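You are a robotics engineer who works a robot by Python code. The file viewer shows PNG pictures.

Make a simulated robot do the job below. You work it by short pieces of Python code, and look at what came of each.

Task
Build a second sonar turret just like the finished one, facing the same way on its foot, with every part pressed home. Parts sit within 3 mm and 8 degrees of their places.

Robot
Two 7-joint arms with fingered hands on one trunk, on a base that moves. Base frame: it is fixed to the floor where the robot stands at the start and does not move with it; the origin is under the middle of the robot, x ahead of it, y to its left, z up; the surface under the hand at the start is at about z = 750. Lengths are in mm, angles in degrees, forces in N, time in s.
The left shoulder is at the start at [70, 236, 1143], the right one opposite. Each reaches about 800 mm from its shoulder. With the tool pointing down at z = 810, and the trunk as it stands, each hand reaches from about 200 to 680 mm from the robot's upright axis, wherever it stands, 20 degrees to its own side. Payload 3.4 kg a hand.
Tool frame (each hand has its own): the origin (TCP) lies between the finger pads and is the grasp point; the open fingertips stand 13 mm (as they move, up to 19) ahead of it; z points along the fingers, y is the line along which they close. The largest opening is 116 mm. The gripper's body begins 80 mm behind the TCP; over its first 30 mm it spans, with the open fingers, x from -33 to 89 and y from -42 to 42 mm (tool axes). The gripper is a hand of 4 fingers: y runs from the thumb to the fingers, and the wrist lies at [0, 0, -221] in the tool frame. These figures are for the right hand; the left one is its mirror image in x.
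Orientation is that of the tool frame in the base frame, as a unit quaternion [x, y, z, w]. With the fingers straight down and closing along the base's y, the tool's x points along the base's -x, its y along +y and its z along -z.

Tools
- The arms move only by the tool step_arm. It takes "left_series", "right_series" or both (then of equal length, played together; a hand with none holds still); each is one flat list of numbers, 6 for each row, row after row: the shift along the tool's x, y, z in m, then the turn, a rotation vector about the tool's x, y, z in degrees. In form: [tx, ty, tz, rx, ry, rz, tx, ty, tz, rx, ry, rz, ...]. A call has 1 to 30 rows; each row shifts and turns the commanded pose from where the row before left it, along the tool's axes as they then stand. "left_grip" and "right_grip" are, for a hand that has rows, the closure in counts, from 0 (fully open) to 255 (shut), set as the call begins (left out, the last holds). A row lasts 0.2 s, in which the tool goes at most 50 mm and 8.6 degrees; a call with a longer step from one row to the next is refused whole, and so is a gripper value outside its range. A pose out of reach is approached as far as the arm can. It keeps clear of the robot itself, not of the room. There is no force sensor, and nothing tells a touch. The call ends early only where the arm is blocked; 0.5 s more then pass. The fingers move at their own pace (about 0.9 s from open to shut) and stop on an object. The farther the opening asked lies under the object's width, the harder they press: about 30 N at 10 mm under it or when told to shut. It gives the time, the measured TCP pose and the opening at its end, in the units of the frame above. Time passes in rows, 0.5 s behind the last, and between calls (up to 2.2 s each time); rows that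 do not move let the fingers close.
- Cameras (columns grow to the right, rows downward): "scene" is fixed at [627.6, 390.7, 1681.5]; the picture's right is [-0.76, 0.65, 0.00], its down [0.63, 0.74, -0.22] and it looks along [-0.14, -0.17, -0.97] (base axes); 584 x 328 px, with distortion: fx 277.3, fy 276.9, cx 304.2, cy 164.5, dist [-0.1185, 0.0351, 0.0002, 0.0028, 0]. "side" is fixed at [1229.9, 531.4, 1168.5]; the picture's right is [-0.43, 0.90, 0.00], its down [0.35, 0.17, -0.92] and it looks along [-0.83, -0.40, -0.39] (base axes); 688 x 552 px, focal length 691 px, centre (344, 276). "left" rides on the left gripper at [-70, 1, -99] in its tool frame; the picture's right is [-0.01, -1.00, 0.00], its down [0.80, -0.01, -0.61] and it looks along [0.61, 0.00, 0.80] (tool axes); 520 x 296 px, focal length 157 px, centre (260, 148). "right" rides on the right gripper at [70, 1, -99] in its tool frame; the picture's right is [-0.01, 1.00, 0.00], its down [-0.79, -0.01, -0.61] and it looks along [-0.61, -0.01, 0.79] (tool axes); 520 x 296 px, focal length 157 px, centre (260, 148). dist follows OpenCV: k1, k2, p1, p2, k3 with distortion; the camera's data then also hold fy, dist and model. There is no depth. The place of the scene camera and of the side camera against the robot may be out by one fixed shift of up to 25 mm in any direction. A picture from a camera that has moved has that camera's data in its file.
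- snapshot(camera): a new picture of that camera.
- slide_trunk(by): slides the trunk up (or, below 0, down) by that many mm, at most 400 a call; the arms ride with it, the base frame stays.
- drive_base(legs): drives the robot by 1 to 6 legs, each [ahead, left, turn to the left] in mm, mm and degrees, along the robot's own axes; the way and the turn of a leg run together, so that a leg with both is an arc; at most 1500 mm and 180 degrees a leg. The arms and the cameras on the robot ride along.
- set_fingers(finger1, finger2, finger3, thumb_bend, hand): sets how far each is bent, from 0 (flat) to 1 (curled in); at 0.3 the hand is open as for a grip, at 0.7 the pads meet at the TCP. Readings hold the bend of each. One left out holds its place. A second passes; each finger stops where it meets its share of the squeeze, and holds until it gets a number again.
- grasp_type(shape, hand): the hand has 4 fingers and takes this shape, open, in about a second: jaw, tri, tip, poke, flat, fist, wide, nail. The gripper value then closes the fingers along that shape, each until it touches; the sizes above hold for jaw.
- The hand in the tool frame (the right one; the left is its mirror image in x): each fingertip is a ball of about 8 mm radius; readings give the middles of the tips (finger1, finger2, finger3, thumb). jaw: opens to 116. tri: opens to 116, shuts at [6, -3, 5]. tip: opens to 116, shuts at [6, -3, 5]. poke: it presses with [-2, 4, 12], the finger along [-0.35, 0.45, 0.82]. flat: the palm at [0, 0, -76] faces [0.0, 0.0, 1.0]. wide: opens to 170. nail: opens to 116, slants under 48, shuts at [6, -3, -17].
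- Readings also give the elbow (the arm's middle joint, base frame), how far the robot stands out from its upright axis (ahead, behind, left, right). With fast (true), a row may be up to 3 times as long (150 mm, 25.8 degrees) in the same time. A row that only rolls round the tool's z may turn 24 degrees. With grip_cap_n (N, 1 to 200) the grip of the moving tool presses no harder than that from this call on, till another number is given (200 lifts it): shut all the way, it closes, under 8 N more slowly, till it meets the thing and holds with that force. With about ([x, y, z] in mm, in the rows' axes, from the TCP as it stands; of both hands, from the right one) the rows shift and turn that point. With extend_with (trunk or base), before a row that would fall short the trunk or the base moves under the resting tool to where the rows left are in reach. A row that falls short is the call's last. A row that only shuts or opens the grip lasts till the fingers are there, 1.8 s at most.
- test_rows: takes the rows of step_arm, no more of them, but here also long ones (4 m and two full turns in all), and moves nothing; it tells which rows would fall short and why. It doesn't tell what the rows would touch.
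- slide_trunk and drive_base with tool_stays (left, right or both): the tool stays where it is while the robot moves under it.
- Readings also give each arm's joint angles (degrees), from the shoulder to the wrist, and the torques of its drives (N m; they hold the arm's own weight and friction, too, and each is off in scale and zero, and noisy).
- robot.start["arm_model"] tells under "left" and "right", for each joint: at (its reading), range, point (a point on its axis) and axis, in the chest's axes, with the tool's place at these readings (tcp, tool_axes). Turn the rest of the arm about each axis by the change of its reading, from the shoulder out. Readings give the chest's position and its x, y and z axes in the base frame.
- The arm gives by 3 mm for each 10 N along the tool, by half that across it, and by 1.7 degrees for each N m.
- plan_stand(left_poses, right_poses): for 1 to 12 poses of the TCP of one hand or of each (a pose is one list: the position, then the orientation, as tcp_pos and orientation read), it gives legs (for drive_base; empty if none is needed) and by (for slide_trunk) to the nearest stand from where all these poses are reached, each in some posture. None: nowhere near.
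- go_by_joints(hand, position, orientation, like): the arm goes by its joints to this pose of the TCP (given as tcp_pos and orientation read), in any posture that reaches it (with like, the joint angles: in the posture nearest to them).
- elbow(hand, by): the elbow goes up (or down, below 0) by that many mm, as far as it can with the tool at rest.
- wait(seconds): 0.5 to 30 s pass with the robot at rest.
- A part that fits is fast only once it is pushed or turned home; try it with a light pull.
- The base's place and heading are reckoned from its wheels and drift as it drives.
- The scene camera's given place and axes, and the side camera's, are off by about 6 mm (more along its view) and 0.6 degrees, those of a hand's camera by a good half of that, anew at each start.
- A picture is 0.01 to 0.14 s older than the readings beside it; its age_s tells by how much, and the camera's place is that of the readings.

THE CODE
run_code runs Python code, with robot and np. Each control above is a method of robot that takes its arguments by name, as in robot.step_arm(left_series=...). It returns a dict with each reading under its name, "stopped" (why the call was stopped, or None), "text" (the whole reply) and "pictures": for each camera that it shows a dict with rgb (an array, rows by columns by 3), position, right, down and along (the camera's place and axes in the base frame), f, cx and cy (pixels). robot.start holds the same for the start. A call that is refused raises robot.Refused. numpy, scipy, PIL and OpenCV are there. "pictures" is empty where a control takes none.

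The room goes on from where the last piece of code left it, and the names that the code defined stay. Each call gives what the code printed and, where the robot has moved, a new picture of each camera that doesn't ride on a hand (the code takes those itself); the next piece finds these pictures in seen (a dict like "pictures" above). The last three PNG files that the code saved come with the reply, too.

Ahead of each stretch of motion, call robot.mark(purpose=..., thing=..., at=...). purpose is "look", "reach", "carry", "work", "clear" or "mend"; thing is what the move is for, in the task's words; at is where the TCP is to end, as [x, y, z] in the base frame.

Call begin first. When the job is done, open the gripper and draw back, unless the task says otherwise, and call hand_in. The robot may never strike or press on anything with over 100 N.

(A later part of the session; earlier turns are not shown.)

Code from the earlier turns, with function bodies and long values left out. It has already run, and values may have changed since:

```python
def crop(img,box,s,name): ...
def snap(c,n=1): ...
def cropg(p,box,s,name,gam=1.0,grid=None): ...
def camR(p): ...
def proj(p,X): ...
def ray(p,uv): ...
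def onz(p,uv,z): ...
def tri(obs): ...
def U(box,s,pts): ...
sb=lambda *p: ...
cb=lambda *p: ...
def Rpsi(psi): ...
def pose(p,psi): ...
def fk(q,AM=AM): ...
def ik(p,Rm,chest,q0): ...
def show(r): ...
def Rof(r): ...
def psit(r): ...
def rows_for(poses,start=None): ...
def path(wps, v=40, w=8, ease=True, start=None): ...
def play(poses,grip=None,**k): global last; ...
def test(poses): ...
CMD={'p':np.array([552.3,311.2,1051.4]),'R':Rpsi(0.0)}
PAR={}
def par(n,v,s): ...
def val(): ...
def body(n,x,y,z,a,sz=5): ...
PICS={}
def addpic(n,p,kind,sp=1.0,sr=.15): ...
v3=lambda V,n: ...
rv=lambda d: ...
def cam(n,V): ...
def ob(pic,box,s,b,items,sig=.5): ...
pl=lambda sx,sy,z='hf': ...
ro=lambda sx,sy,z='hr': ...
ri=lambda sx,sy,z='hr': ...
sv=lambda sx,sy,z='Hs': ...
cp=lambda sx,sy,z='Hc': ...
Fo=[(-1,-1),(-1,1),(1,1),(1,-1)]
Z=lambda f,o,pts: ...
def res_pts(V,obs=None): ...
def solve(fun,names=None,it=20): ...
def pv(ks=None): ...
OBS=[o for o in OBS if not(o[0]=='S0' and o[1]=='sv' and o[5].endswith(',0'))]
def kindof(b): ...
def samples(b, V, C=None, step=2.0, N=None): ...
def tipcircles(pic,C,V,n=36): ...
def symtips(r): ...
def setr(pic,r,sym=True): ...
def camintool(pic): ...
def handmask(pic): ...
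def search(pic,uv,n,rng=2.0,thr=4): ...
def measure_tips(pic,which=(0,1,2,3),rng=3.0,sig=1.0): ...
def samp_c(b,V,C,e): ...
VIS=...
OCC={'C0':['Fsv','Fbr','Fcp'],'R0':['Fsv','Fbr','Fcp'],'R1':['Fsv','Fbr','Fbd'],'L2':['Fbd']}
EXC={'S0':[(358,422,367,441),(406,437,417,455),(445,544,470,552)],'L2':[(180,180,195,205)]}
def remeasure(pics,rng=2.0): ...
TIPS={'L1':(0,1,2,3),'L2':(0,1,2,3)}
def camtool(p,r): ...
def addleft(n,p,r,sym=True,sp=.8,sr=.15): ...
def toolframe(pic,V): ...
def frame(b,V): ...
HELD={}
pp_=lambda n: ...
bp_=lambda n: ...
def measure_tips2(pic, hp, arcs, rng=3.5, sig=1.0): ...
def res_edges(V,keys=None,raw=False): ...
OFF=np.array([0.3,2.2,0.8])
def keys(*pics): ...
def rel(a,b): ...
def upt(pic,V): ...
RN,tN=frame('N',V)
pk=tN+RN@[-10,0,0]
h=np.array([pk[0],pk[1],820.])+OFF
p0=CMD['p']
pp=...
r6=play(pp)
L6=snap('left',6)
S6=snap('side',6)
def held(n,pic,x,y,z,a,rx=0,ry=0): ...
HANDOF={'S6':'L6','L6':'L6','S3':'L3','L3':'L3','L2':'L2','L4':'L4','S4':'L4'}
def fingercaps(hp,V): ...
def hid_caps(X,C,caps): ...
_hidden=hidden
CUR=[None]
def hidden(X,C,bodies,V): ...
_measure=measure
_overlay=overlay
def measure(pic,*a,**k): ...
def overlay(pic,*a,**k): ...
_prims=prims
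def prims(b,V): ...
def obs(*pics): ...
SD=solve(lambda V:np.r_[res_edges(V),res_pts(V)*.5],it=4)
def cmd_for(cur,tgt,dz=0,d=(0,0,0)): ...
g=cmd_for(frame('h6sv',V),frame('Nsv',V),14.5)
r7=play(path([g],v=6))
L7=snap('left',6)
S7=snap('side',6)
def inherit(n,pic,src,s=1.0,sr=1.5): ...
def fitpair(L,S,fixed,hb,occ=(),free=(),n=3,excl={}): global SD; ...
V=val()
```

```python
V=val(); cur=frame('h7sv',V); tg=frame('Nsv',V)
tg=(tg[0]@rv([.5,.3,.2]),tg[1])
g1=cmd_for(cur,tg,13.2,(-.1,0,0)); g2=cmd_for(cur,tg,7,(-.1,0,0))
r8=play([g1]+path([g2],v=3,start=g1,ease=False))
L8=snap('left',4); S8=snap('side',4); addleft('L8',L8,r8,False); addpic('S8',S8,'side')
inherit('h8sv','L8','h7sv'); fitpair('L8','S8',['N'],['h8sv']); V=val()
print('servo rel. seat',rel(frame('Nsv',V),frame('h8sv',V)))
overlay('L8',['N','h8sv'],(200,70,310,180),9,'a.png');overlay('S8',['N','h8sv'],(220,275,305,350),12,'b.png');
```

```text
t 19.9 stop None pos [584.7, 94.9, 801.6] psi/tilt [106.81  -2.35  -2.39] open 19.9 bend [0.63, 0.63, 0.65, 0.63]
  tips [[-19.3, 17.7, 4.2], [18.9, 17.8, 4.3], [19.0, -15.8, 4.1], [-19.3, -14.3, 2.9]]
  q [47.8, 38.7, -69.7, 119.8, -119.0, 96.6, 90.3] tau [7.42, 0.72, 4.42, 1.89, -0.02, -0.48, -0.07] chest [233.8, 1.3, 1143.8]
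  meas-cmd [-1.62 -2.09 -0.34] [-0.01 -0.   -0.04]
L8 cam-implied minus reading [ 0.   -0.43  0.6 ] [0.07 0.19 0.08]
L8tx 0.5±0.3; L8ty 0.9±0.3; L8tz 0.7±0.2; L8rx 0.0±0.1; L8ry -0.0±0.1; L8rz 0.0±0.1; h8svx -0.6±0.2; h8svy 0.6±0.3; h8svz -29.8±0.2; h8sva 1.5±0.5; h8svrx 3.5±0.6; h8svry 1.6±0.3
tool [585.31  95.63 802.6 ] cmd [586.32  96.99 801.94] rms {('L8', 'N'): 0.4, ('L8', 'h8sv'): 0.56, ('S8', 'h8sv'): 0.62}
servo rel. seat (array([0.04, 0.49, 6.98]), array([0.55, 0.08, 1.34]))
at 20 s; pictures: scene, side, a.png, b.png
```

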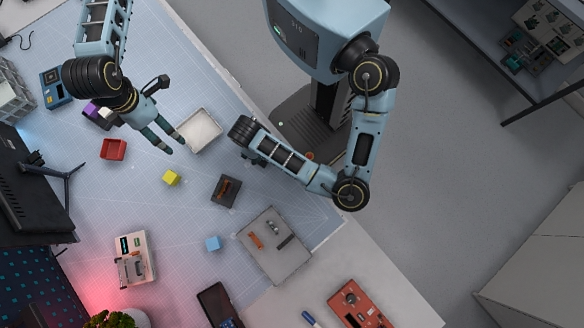

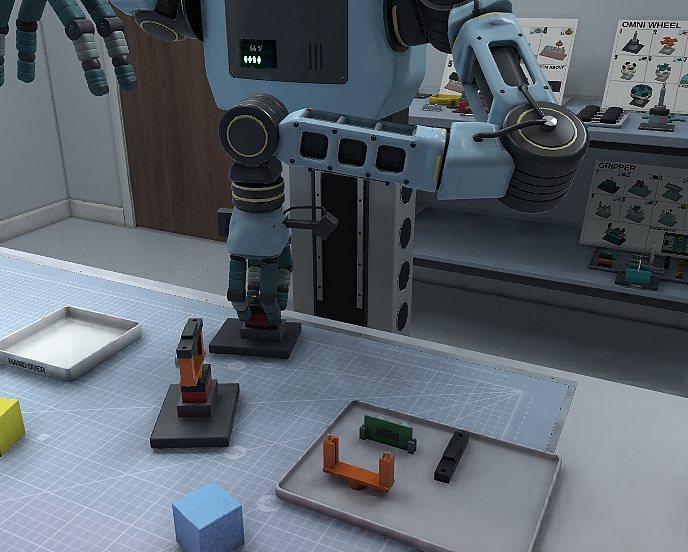

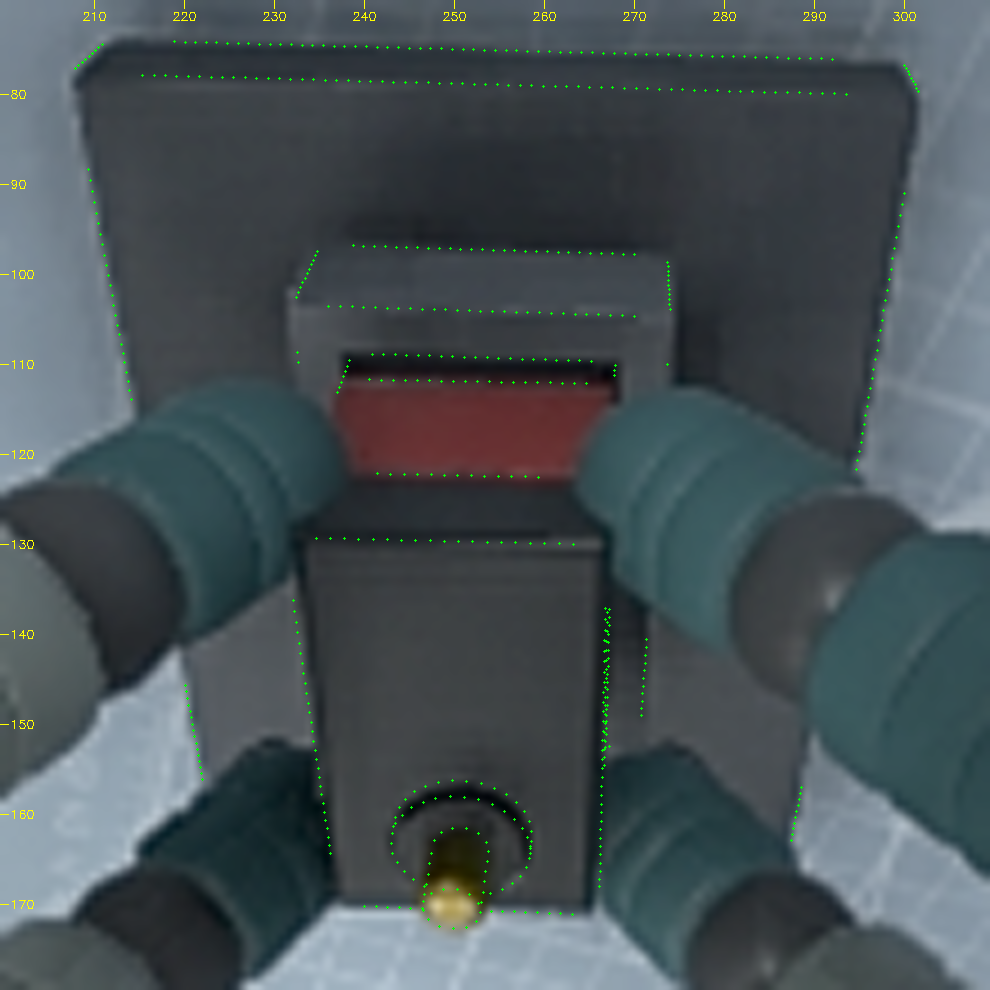

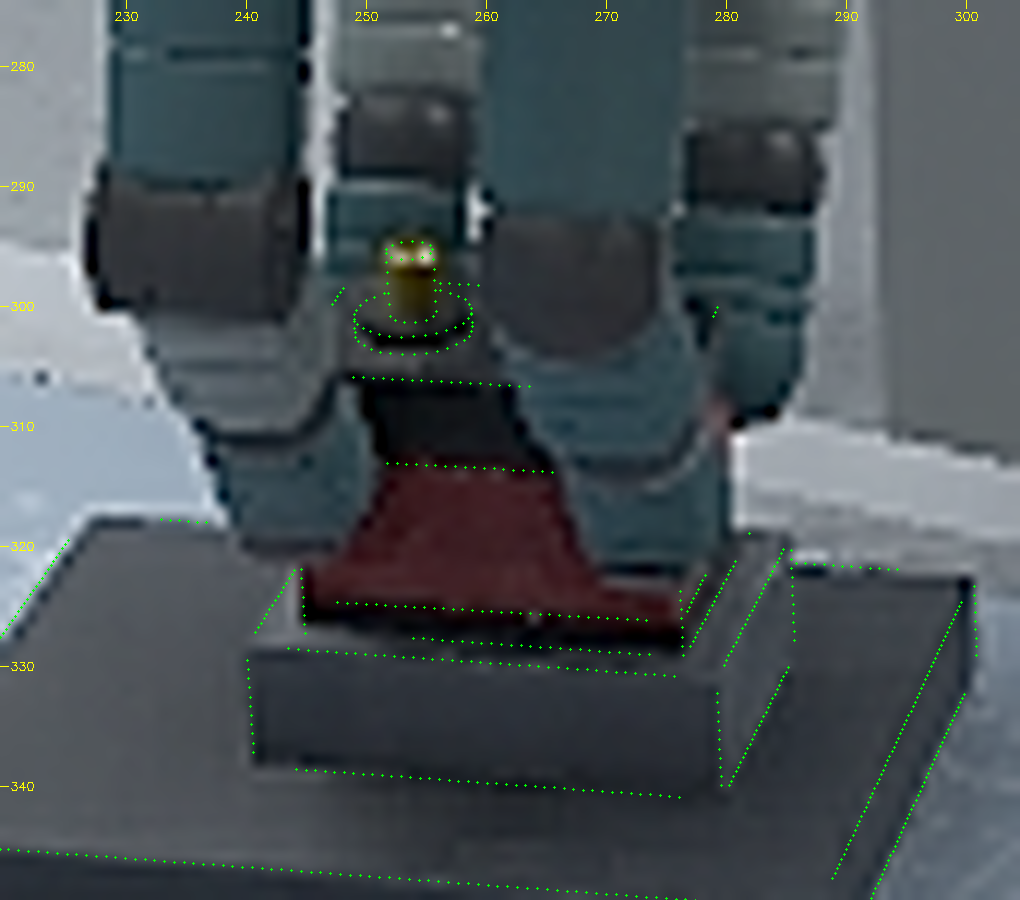

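```python
robot.mark(purpose="work",thing="press the servo home",at=[585.3,95.6,795.5])
r9=play(path([(CMD['p']+[0,0,-14],CMD['R'])],v=3.5,ease=False))
L9=snap('left',4); S9=snap('side',4); addleft('L9',L9,r9,False); addpic('S9',S9,'side')
inherit('h9sv','L9','h8sv',2,2); fitpair('L9','S9',['N'],['h9sv']); V=val()
print('servo rel. seat',rel(frame('Nsv',V),frame('h9sv',V)))
overlay('L9',['N','h9sv'],(200,70,310,180),9,'a.png');overlay('S9',['N','h9sv'],(220,275,305,350),12,'b.png');
```

```text
t 21.0 stop None pos [583.8, 95.8, 794.8] psi/tilt [106.96  -2.12  -2.28] open 20.4 bend [0.64, 0.64, 0.65, 0.63]
  tips [[-19.2, 16.7, 3.8], [18.9, 17.8, 4.3], [19.0, -15.8, 4.1], [-19.3, -14.3, 2.9]]
  q [47.2, 38.7, -70.4, 119.0, -120.2, 95.5, 89.8] tau [4.43, 1.07, 1.27, -0.1, -0.39, -0.96, -0.15] chest [231.8, 0.8, 1143.7]
  meas-cmd [-2.52 -1.19  6.86] [ 0.11 -0.23  0.12]
L9 cam-implied minus reading [-0.4  -0.47  0.2 ] [ 0.05 -0.02 -0.12]
L9tx 1.1±0.3; L9ty 0.4±0.3; L9tz 0.2±0.2; L9rx -0.0±0.1; L9ry -0.2±0.1; L9rz 0.1±0.1; h9svx 1.0±0.5; h9svy 1.0±0.5; h9svz -30.2±0.3; h9sva 1.6±0.6; h9svrx 4.2±0.9; h9svry 0.2±0.5
tool [584.99  95.88 795.17] cmd [586.32  96.99 787.94] rms {('L9', 'N'): 0.35, ('L9', 'h9sv'): 0.7, ('S9', 'h9sv'): 0.73}
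servo rel. seat (array([ 1.29,  0.88, -0.83]), array([ 1.64, -1.48,  1.6 ]))
at 21 s; pictures: scene, side, a.png, b.png
```

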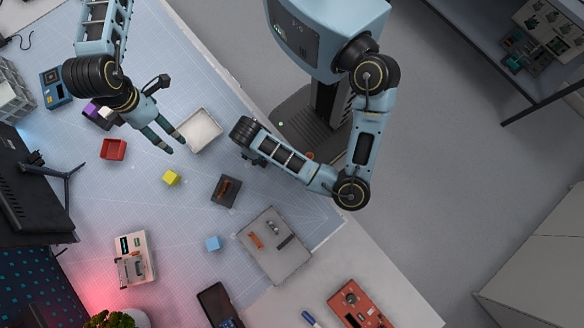

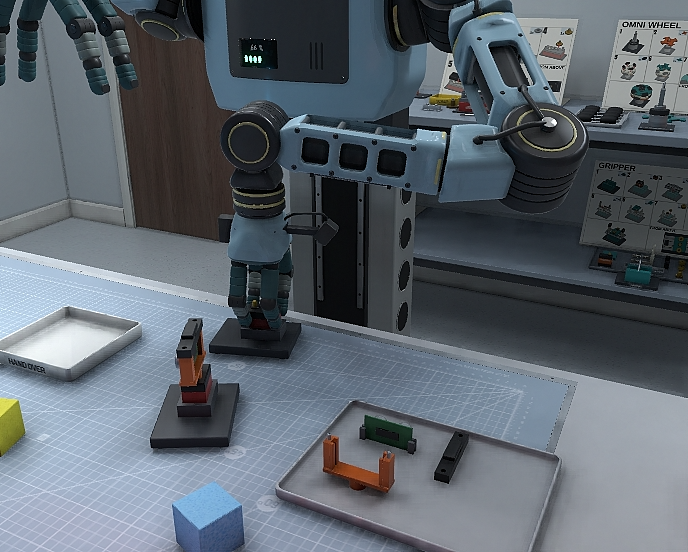

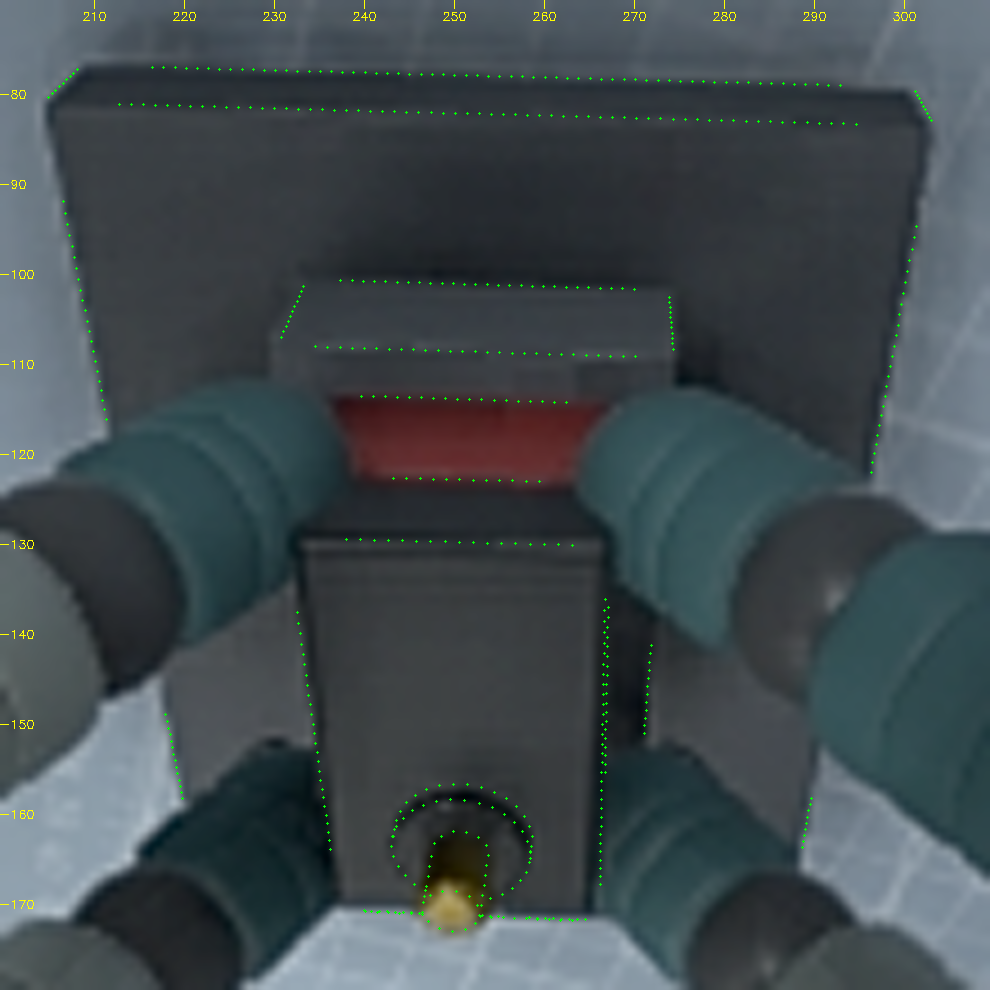

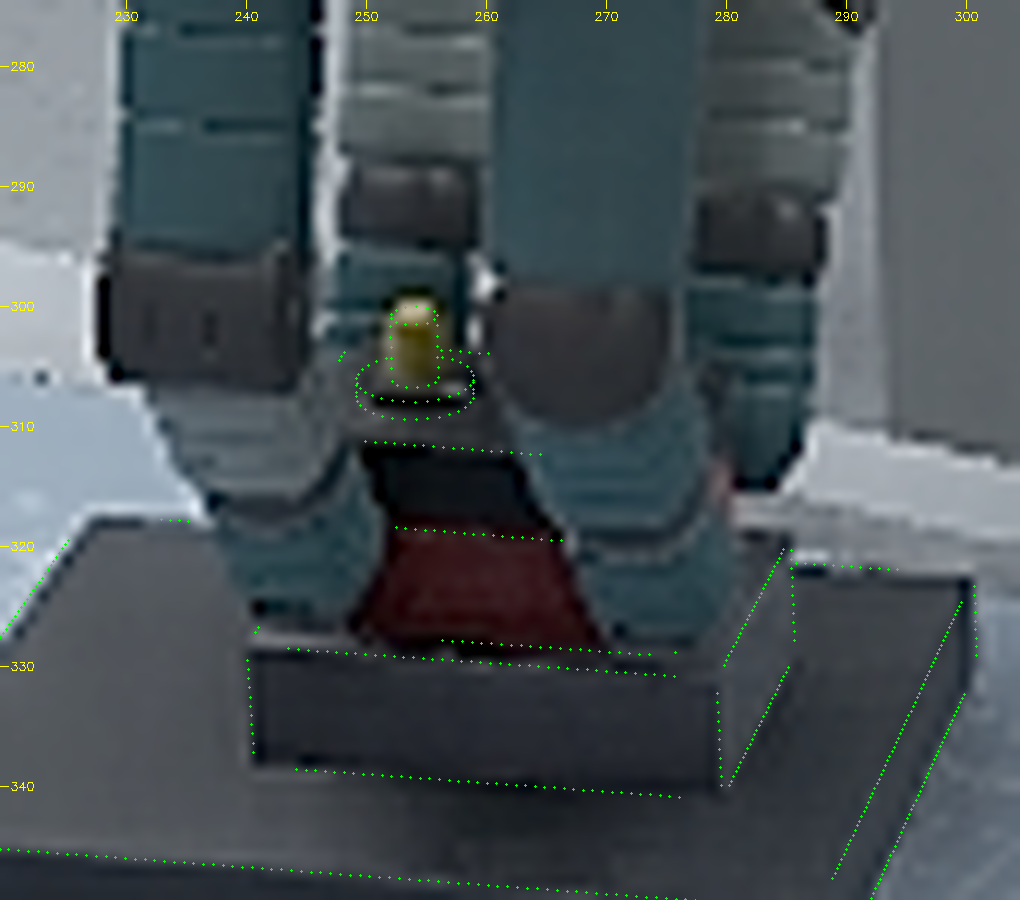

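```python
def force(ra,rb):
    q=np.array(rb['left_joint angles']); p,R,J=fk(q); A=np.array([np.r_[np.cross(a,(p-o)/1000),a] for o,a in J])
    dt=np.array(rb['left_joint torques'])-np.array(ra['left_joint torques']); W=np.array([1,1,1,1.5,5,5,8.])
    return -np.linalg.lstsq(A*W[:,None],dt*W,rcond=None)[0]
print('force on the hand while pressing',force(r7,r9))
robot.mark(purpose="work",thing="light pull on the servo",at=[585.3,95.6,797.5])
r10=play(path([(CMD['p']+[0,0,10],CMD['R'])],v=5,ease=False)); print(force(r7,r10))
L10=snap('left',4); S10=snap('side',4); addleft('L10',L10,r10,False); addpic('S10',S10,'side')
overlay('L10',['N'],(200,70,310,180),9,'a.png');overlay('S10',['N'],(200,275,305,365),10,'b.png');
```

```text
force on the hand while pressing [-0.98  4.32 14.38 -0.16  0.41  0.04]
t 21.6 stop None pos [583.4, 96.4, 795.4] psi/tilt [106.96  -2.37  -2.24] open 20.3 bend [0.64, 0.64, 0.65, 0.63]
  tips [[-19.2, 16.7, 3.8], [18.9, 17.8, 4.3], [19.0, -15.8, 4.1], [-18.7, -15.8, 2.6]]
  q [47.4, 38.6, -70.2, 119.4, -119.9, 96.0, 90.2] tau [9.54, 0.53, 6.13, 2.69, 0.06, -0.41, -0.06] chest [234.7, 0.7, 1142.1]
  meas-cmd [-2.92 -0.59 -2.54] [0.15 0.03 0.12]
[-0.43  0.93 -5.77  0.04  0.07 -0.04]
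L10 cam-implied minus reading [ 0.61 -0.06  0.35] [0.22 0.04 0.  ]
at 22 s; pictures: scene, side, a.png, b.png
```

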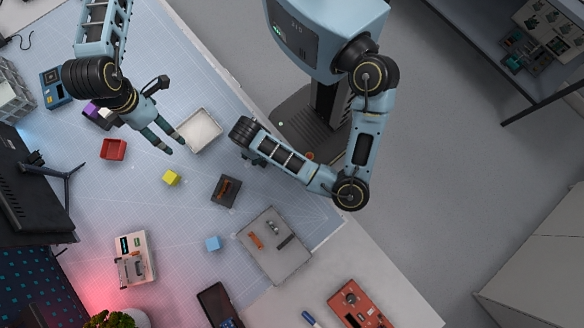

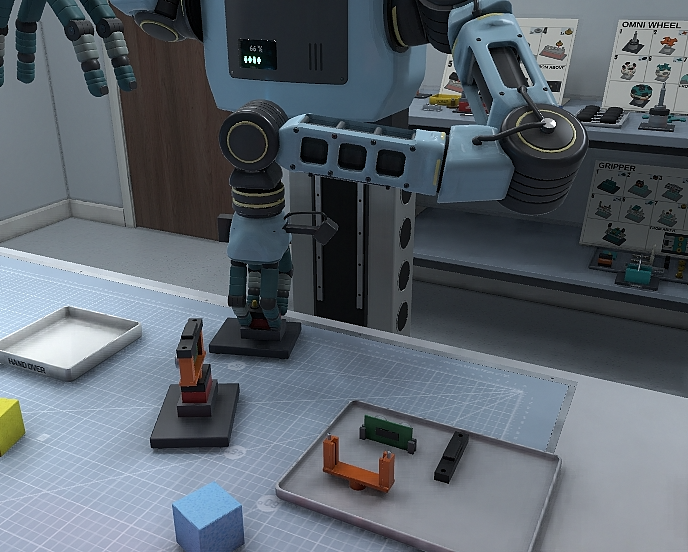

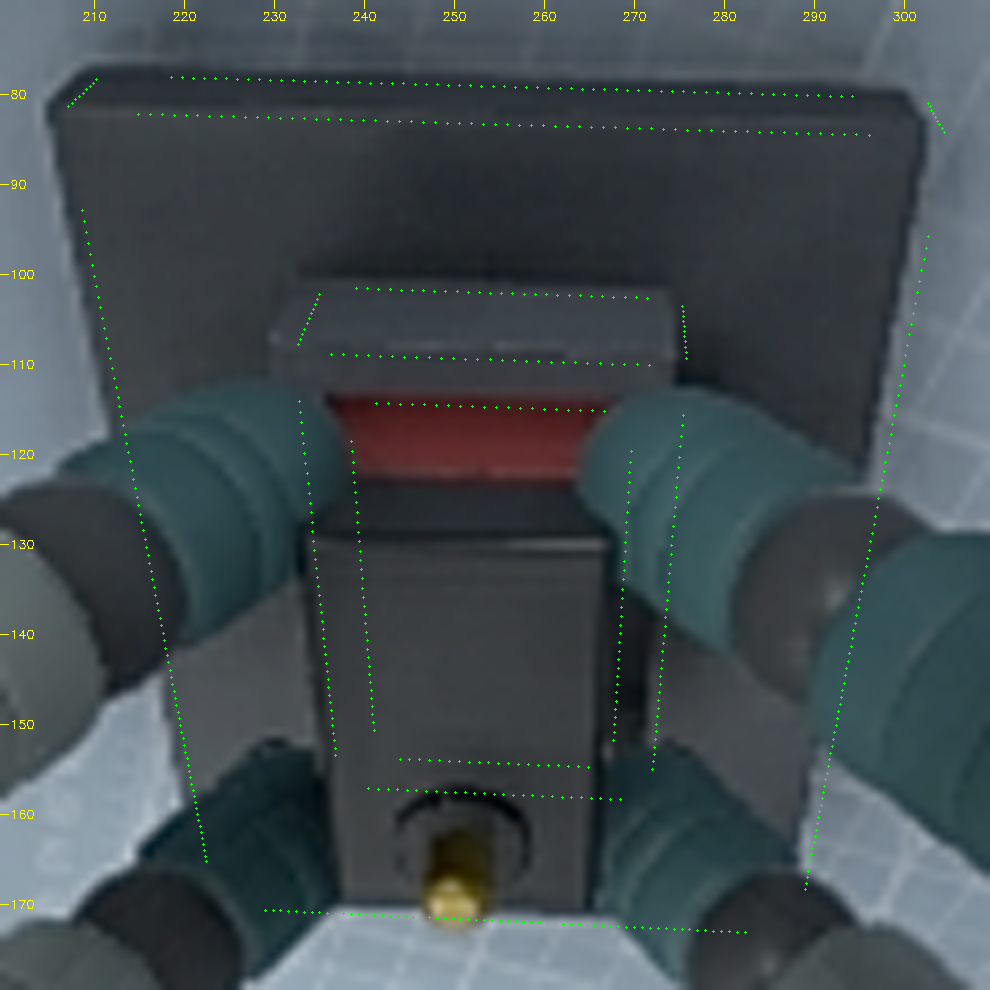

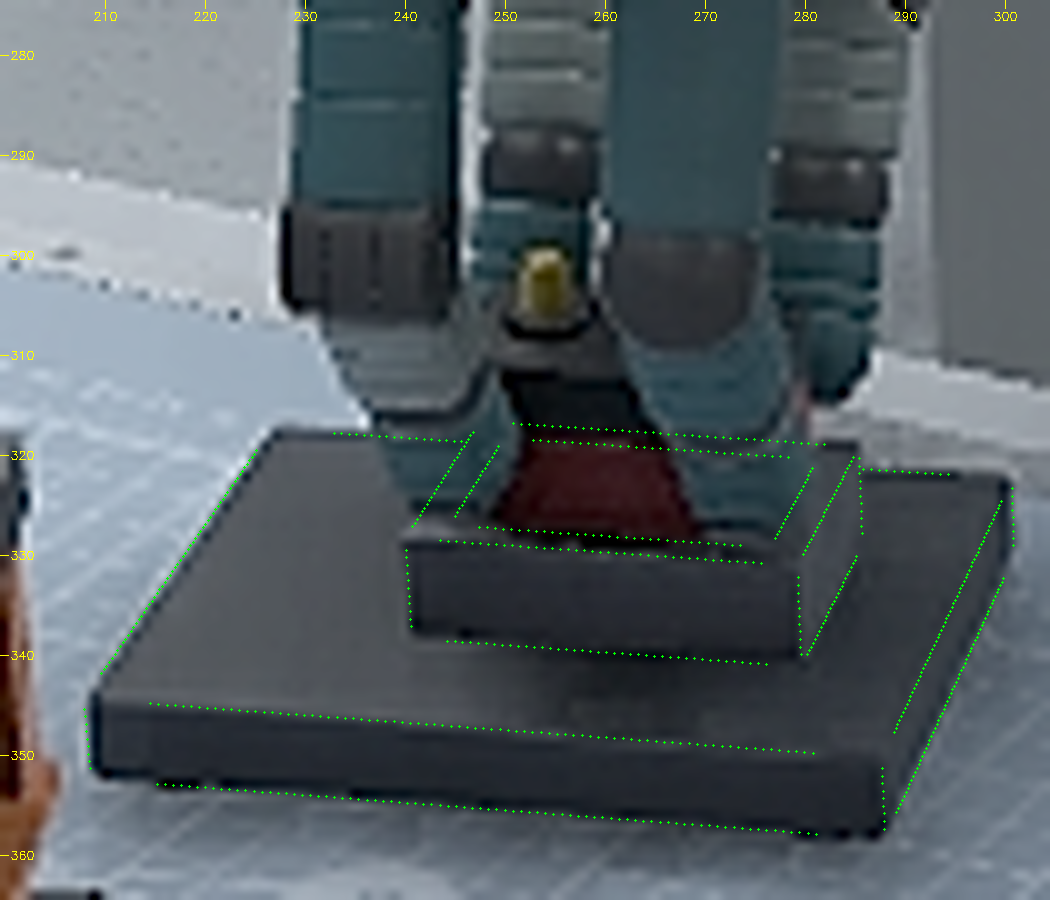

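```python
robot.mark(purpose="clear",thing="servo",at=[585,96,835])
p0=CMD['p'].copy(); R0c=CMD['R'].copy()
play([(p0+[0,0,-2.5],R0c),(p0+[0,0,-2.5],R0c)],grip=172)
V=val(); Rb,tb_=frame('br',V); print(tb_,V['bra'])
robot.mark(purpose="reach",thing="bracket",at=[float(tb_[0]),float(tb_[1]),779.5])
h=np.array([tb_[0],tb_[1],818.])+OFF; Rg=Rpsi(V['bra']+.2)
pp=path([(p0+[0,0,30],Rpsi(107)),(p0+[14,22,58],Rpsi(105)),(h+[-22,-24,32],Rpsi(91)),(h+[-3,-3,14],Rg),(h,Rg)],v=[18,32,42,28,14])
r11=play(pp)
L11=snap('left',6); S11=snap('side',6); addleft('L11',L11,r11); addpic('S11',S11,'side'); HANDOF.update(L11='L11',S11='L11')
overlay('L11',['br','bd'],(150,40,330,190),7,'a.png');overlay('S11',['N','Nsv'],(200,285,305,365),11,'b.png');
cropg(L11,(0,0,520,296),2.5,'c.png',.8,20);
```

```text
t 23.1 stop None pos [583.9, 94.5, 795.8] psi/tilt [106.88  -2.41  -2.48] open 36.2 bend [0.57, 0.57, 0.57, 0.58]
  tips [[-18.9, 27.4, 4.8], [19.5, 27.3, 5.3], [18.8, -27.0, 5.1], [-19.5, -25.6, 5.8]]
  q [47.2, 38.8, -70.2, 119.5, -119.8, 95.8, 90.0] tau [7.29, 1.56, 4.21, 2.08, -0.03, -0.09, -0.04] chest [234.3, 0.4, 1142.6]
  meas-cmd [-2.42 -2.49  0.36] [-0.1   0.07  0.03]
[779.66 314.51 754.47] 88.73007049771219
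t 26.8 stop None pos [778.7, 313.7, 818.9] psi/tilt [88.7  -0.16 -0.16] open 36.2 bend [0.57, 0.57, 0.57, 0.58]
  tips [[-18.9, 27.4, 4.8], [19.5, 27.3, 5.3], [18.8, -27.0, 5.1], [-19.5, -25.6, 5.8]]
  q [60.2, 46.3, -62.2, 75.8, -110.7, 90.0, 23.4] tau [10.98, 3.53, 4.99, 1.29, 0.0, 0.12, -0.03] chest [234.8, 1.0, 1142.6]
  meas-cmd [-1.26 -3.01  0.1 ] [-0.16  0.16 -0.23]
L11 cam-implied minus reading [ 0.05  1.4  -1.96] [ 0.21 -0.08 -0.09]
at 27 s; pictures: scene, side, a.png, b.png, c.png
```

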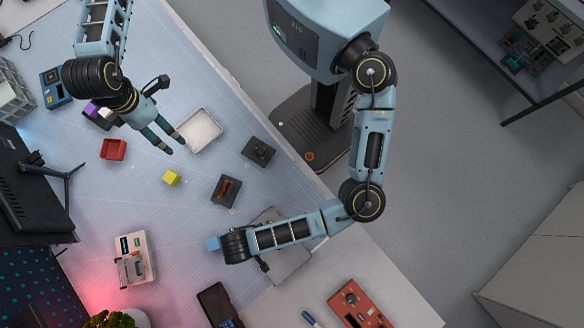

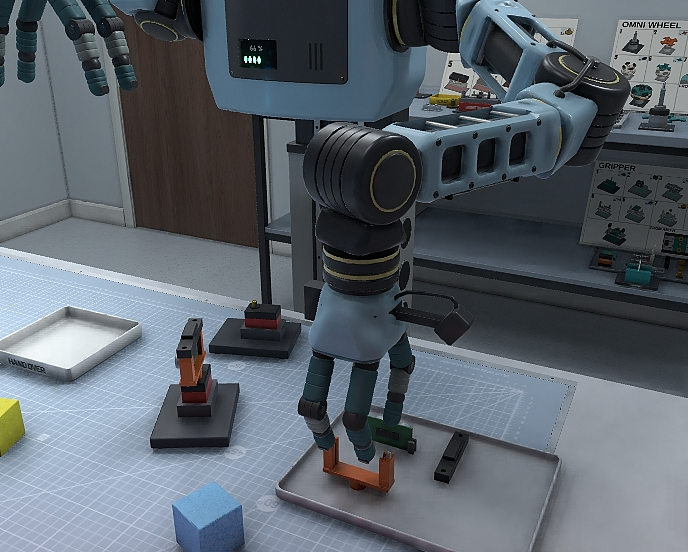

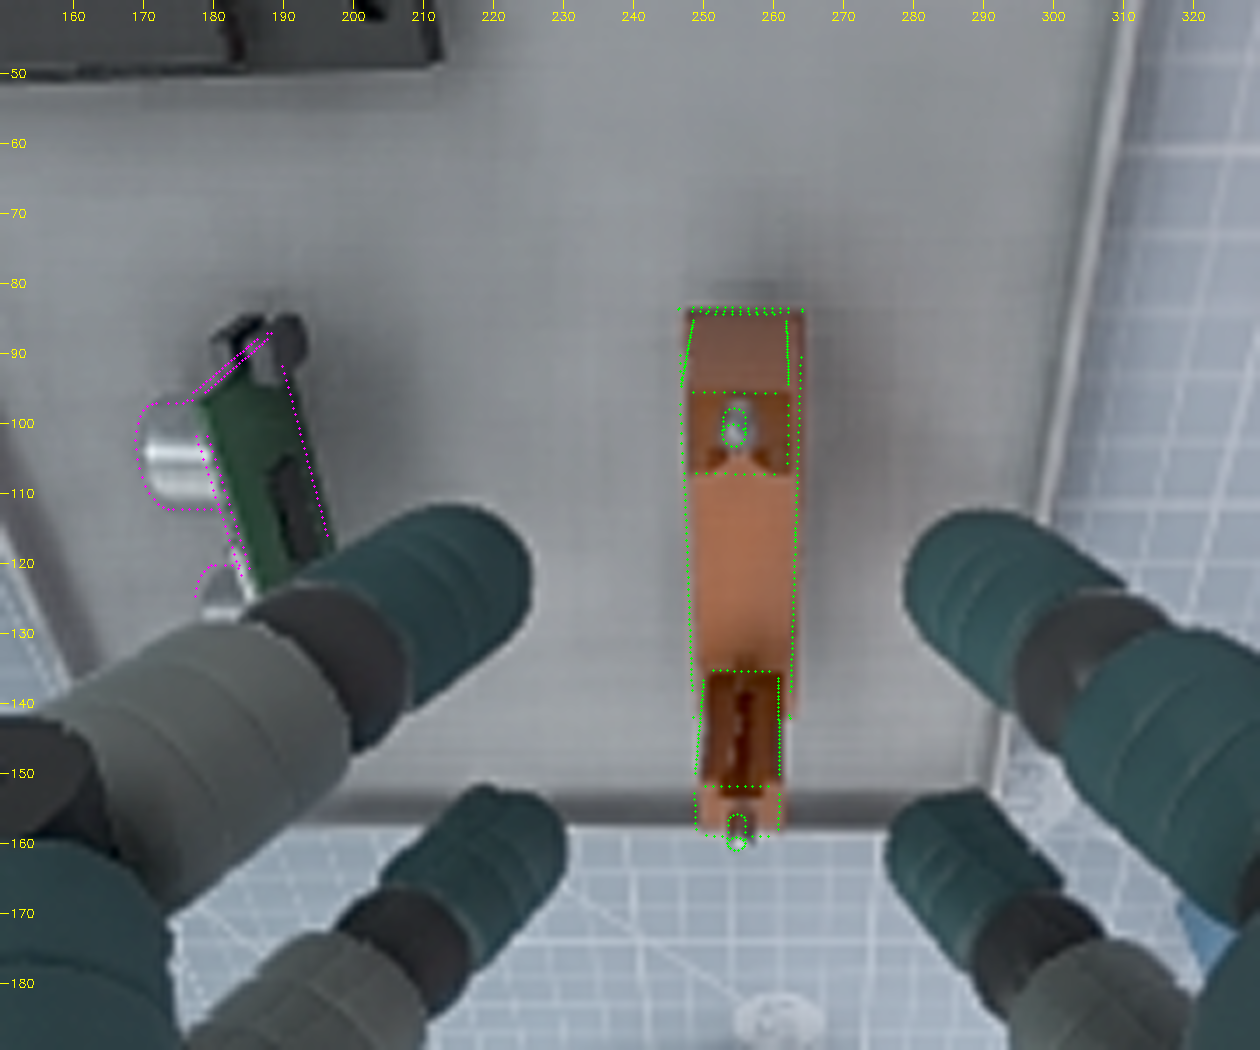

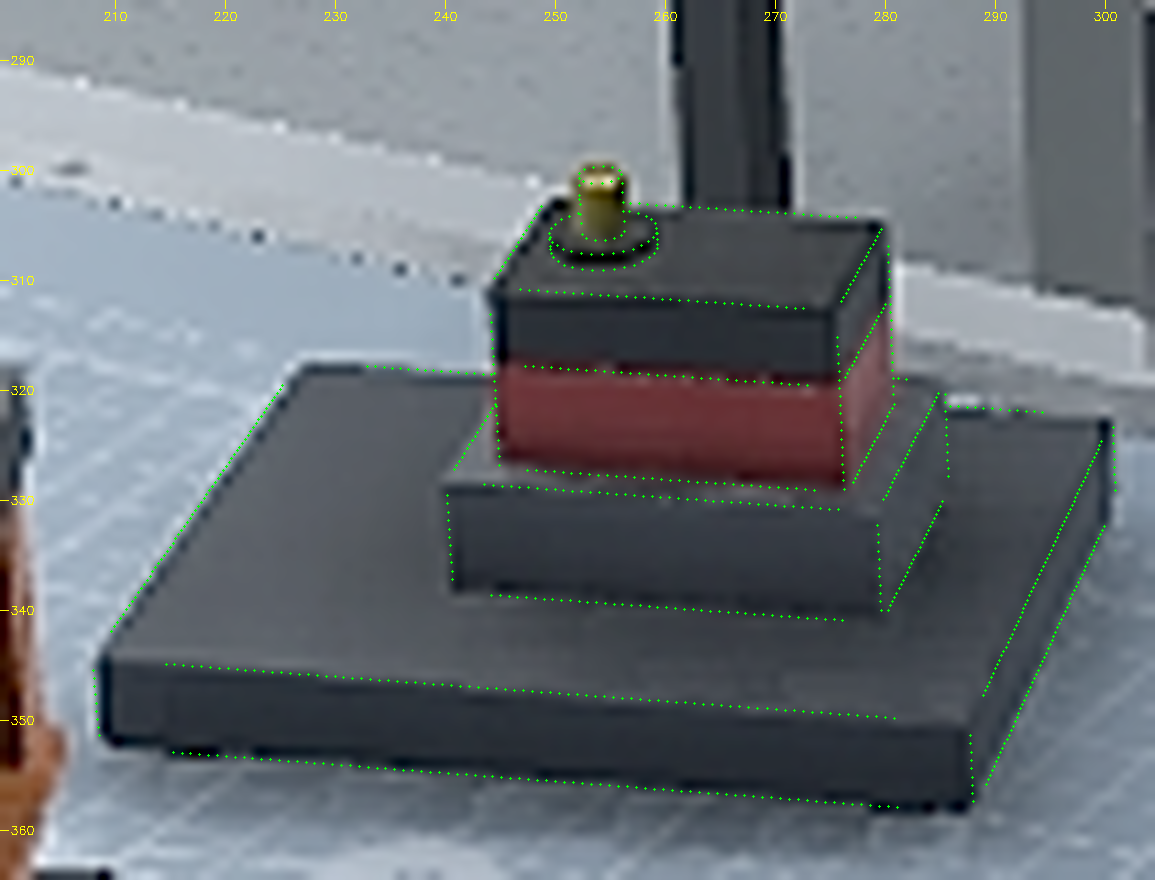

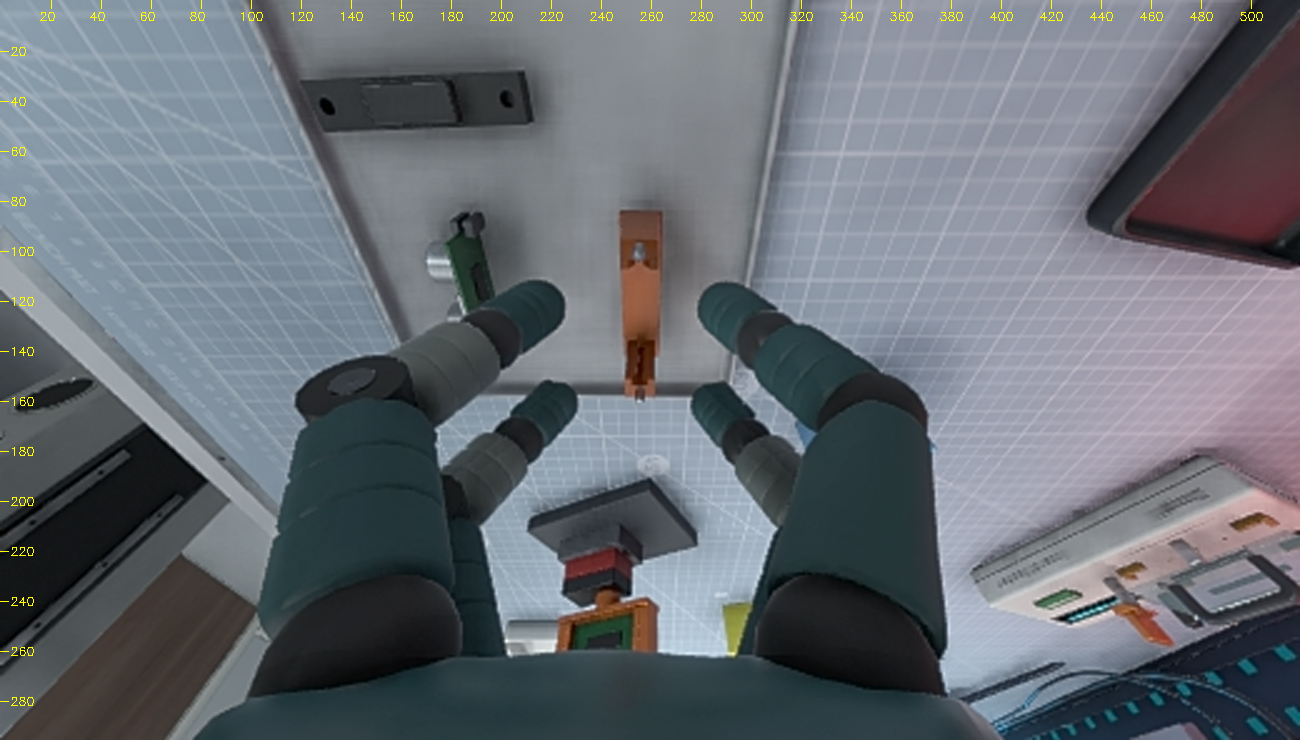

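```python
d=3-PAR['tp'][0]; PAR['tp'][:]=[3,3,1e-4]; PAR['hh'][0]-=d*.8; PAR['Hpo'][0]-=d*.2
PAR['rsh'][:]=[2.9,2.9,.1]; PAR['rpin'][:]=[1.6,1.6,.1]
VIS.update(L11=['br','bd','cp','F','Fsv'],S11=['N','Nsv']); OCC['L11']=['Fbr']; TIPS['L11']=(0,1,2,3); EXC['L11']=[(176,80,197,97)]
remeasure(['L11'],3); solve(lambda V:res_edges(V,keys('L11')),pp_('L11'),6)
GLOB=['S0','C0','R0','R1','L1','L2','L3','S2','S3','L4','S4','L6','S6','L11','S11']
def globalfit(it=3):
    global SD
    remeasure([g for g in GLOB if g in VIS]); ks=keys(*GLOB); ob_=obs(*GLOB)
    skip=set(sum([pp_(p) for p in PICS if p not in GLOB and p+'tx' in PAR],[])+sum([bp_(h) for h in HELD if HELD[h][0] not in GLOB],[]))
    SD.update(solve(lambda V:np.r_[res_edges(V,ks),res_pts(V,ob_)*.5],[k for k in PAR if k not in skip],it))
globalfit(); pv('zt ztray hf hr zsv Hs hb hsh zbr hh rh Lp Wp Wpo Lpo Lpi Hpo hpin pin Lb Hb eye reye leye zeye brx bry bra bdx bdy bdz bda Nx Ny Na Fba'.split()+pp_('left'))
V=val(); print('tool',toolframe('L11',V)[1],'cmd',CMD['p']); print(rel(upt('L11',V),frame('br',V)))
overlay('L11',['br','bd'],(150,70,290,170),9,'a.png');overlay('L11',['F','Fsv','Fbr'],(200,180,290,265),11,'b.png');overlay('S0',['br','bd'],(315,405,425,500),11,'c.png');
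```

```text
zt 751.0±0.7; ztray 754.2±0.5; hf 13.0±0.5; hr 27.1±0.5; zsv 14.3±0.5; Hs 35.0±0.1; hb 1.8±0.1; hsh 9.0±0.1; zbr 37.9±0.2; hh 8.6±0.1; rh 8.1±0.2; Lp 64.5±0.3; Wp 15.9±0.1; Wpo 11.9±0.1; Lpo 64.1±0.2; Lpi 45.5±0.2; Hpo 28.5±0.1; hpin 5.2±0.2; pin 29.1±0.1; Lb 50.0±0.4; Hb 26.7±0.3; eye 12.9±0.2; reye 6.9±0.2; leye 12.1±0.2; zeye 13.7±0.3; brx 780.0±0.4; bry 314.5±0.4; bra 88.9±0.1; bdx 713.4±0.4; bdy 316.2±0.4; bdz -0.8±0.3; bda 88.9±0.5; Nx 586.6±0.6; Ny 85.2±0.6; Na -73.1±0.1; Fba 0.2±0.2; lefttx 4.4±0.2; leftty -5.5±0.2; lefttz 2.5±0.3; leftrx -0.0±0.1; leftry 0.2±0.1; leftrz -0.2±0.1
tool [778.59 314.76 818.53] cmd [779.96 316.71 818.8 ]
(array([  0.27,   1.63, -64.31]), array([   0.04,    0.29, -179.83]))
at 27 s; pictures: a.png, b.png, c.png
```

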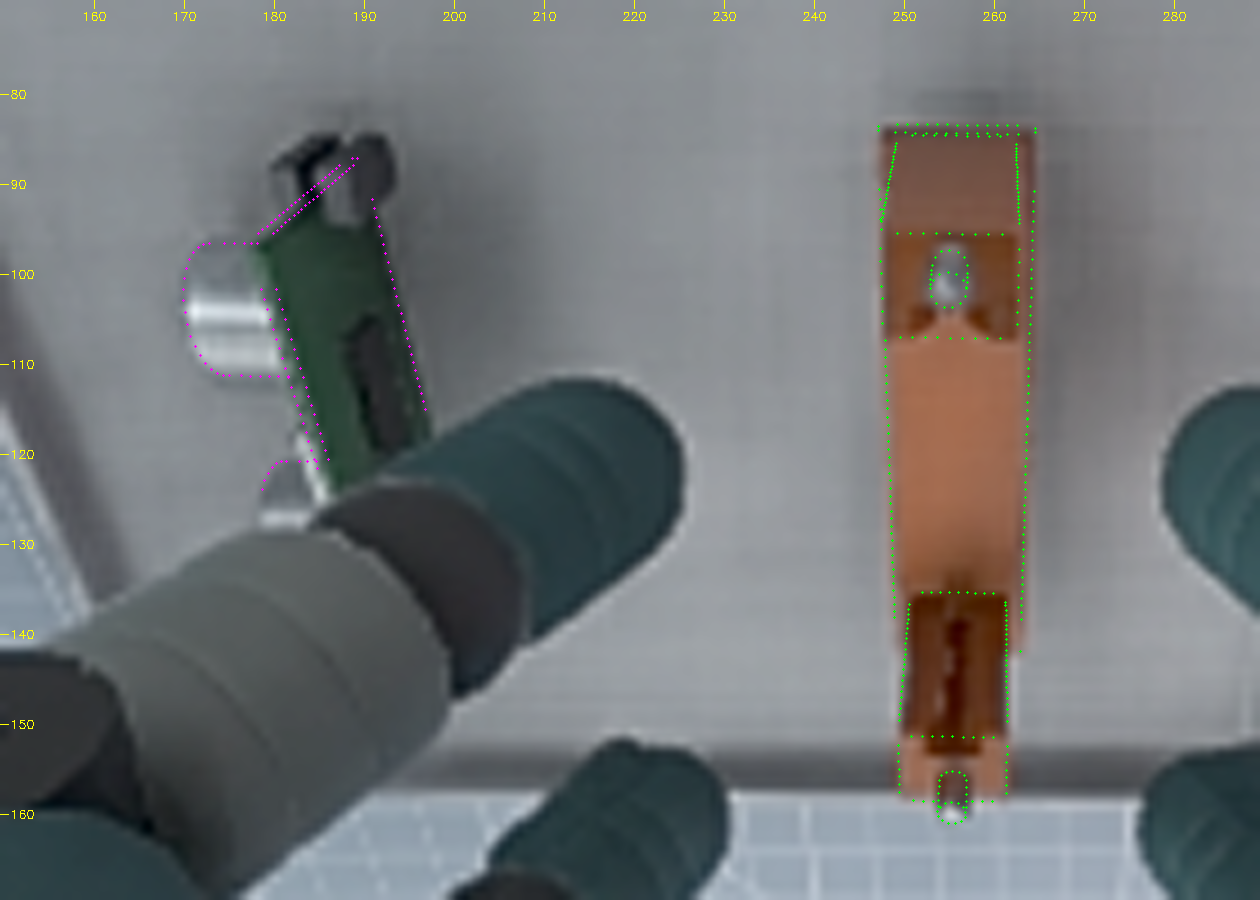

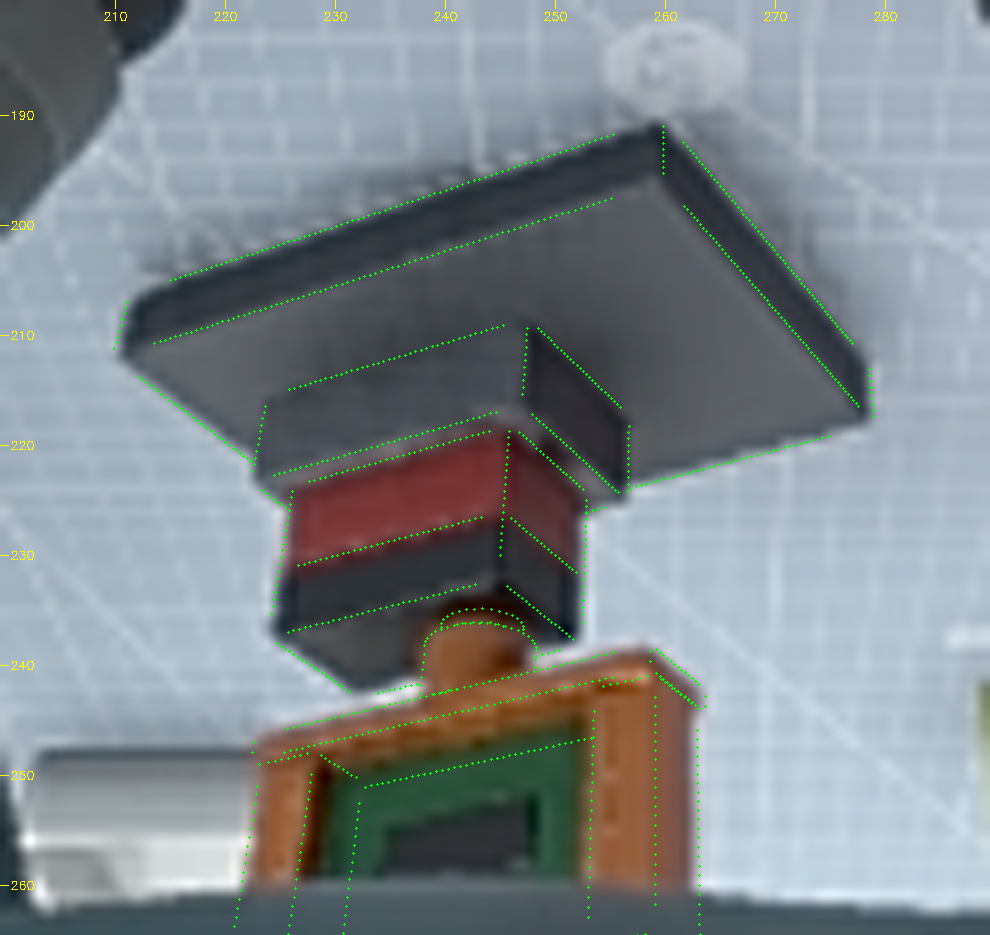

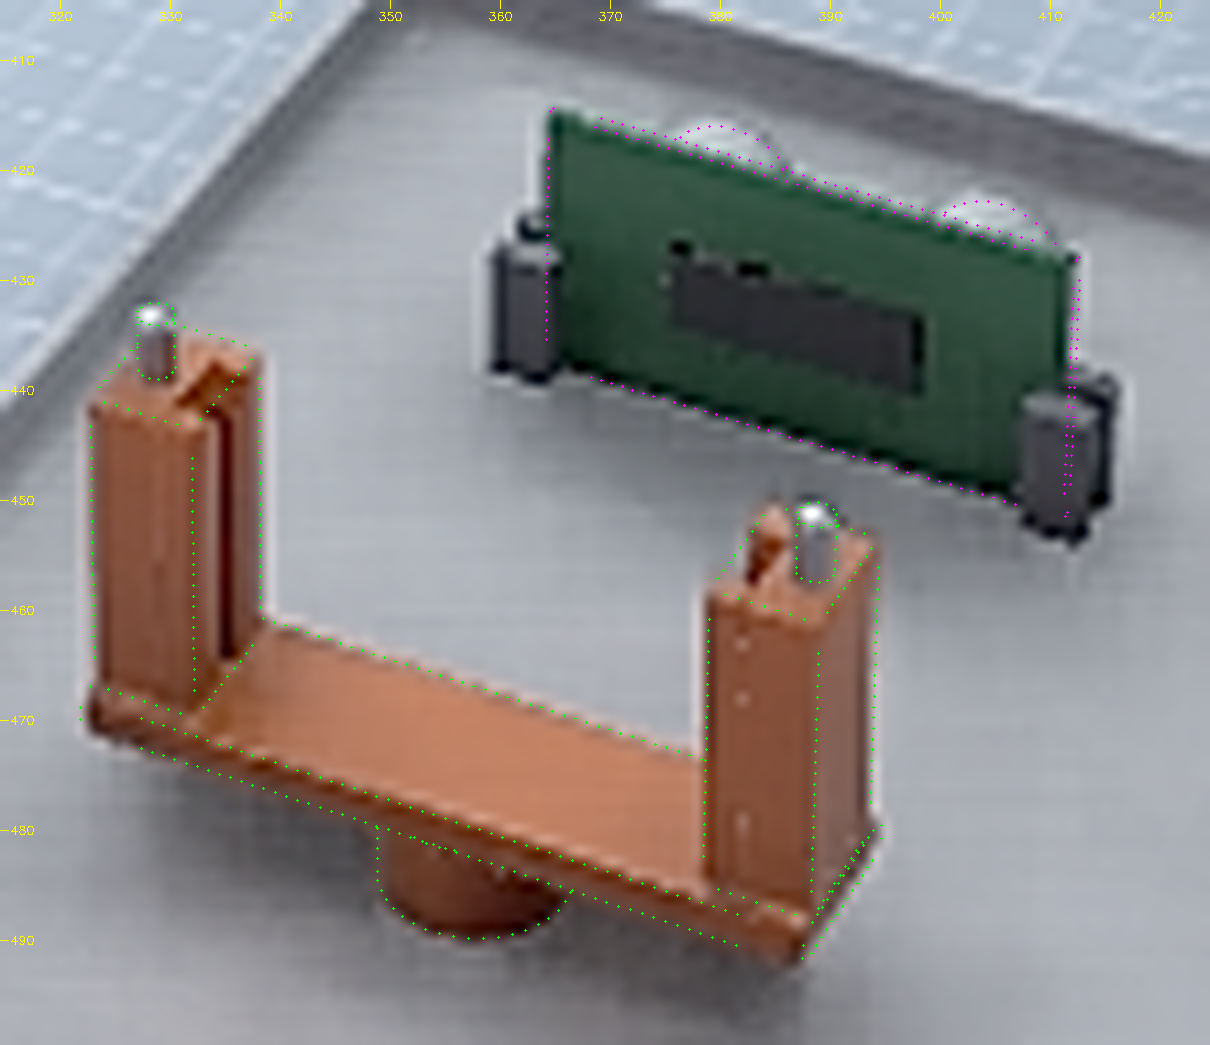

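```python
V=val(); cur=upt('L11',V); Rb,tb_=frame('br',V); tg=(Rb@rv([0,0,180]),tb_)
g1=cmd_for(cur,tg,50); g2=cmd_for(cur,tg,24.2); print(g2[0])
r12=play(path([g1,g2],v=[14,12]))
L12=snap('left',4); addleft('L12',L12,r12); HANDOF['L12']='L12'; VIS['L12']=['br','cp']
for i in range(2): remeasure(['L12'],3-i); solve(lambda V:res_edges(V,keys('L12')),pp_('L12'),6)
V=val(); d=rel(upt('L12',V),frame('br',V)); print(d)
overlay('L12',['br'],(190,80,320,200),8,'a.png')
if abs(d[0][0])<.9 and abs(d[0][1])<1.2:
    r13=play([(CMD['p'],CMD['R'])],grip=255,grip_cap_n=16)
    L13=snap('left',6); S13=snap('side',4); addleft('L13',L13,r13,False); addpic('S13',S13,'side')
    for k in pp_('L12'): PAR[k.replace('L12','L13')][0]=PAR[k][0]
    overlay('L13',['br'],(190,80,320,200),8,'b.png');overlay('S13',['br'],(305,405,425,505),9,'c.png');
```

```text
[781.37 316.43 778.69]
t 28.2 stop None pos [779.2, 313.4, 778.7] psi/tilt [88.7  -0.16 -0.16] open 36.2 bend [0.57, 0.57, 0.57, 0.58]
  tips [[-18.9, 27.4, 4.8], [19.5, 27.3, 5.3], [18.8, -27.0, 5.1], [-19.5, -25.6, 5.8]]
  q [57.5, 44.0, -63.7, 71.4, -112.3, 85.1, 21.9] tau [10.85, 2.86, 4.59, 1.06, -0.08, -0.06, -0.02] chest [234.8, 1.1, 1142.6]
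  meas-cmd [-2.17 -3.03  0.01] [-0.13  0.35 -0.39]
L12 cam-implied minus reading [ 0.16  0.19 -0.52] [ 0.26  0.03 -0.  ]
(array([ -0.59,   0.18, -23.97]), array([   0.11,    0.17, -179.67]))
t 30.1 stop None pos [779.4, 313.2, 779.2] psi/tilt [88.7  -0.16 -0.16] open 1.8 bend [0.7, 0.7, 0.7, 0.7]
  tips [[-19.6, 9.0, 3.7], [19.3, 9.1, 4.0], [19.0, -7.8, 4.3], [-17.9, -6.3, 5.2]]
  q [57.5, 44.0, -63.6, 71.5, -112.4, 85.1, 21.9] tau [10.05, 3.5, 4.49, 1.11, 0.04, 0.04, -0.06] chest [234.7, 1.0, 1142.6]
  meas-cmd [-1.97 -3.23  0.51] [-0.13  0.35 -0.39]
L13 cam-implied minus reading [ 1.36  0.79 -2.12] [ 0.26 -0.02  0.08]
at 30 s; pictures: scene, side, a.png, b.png, c.png
```

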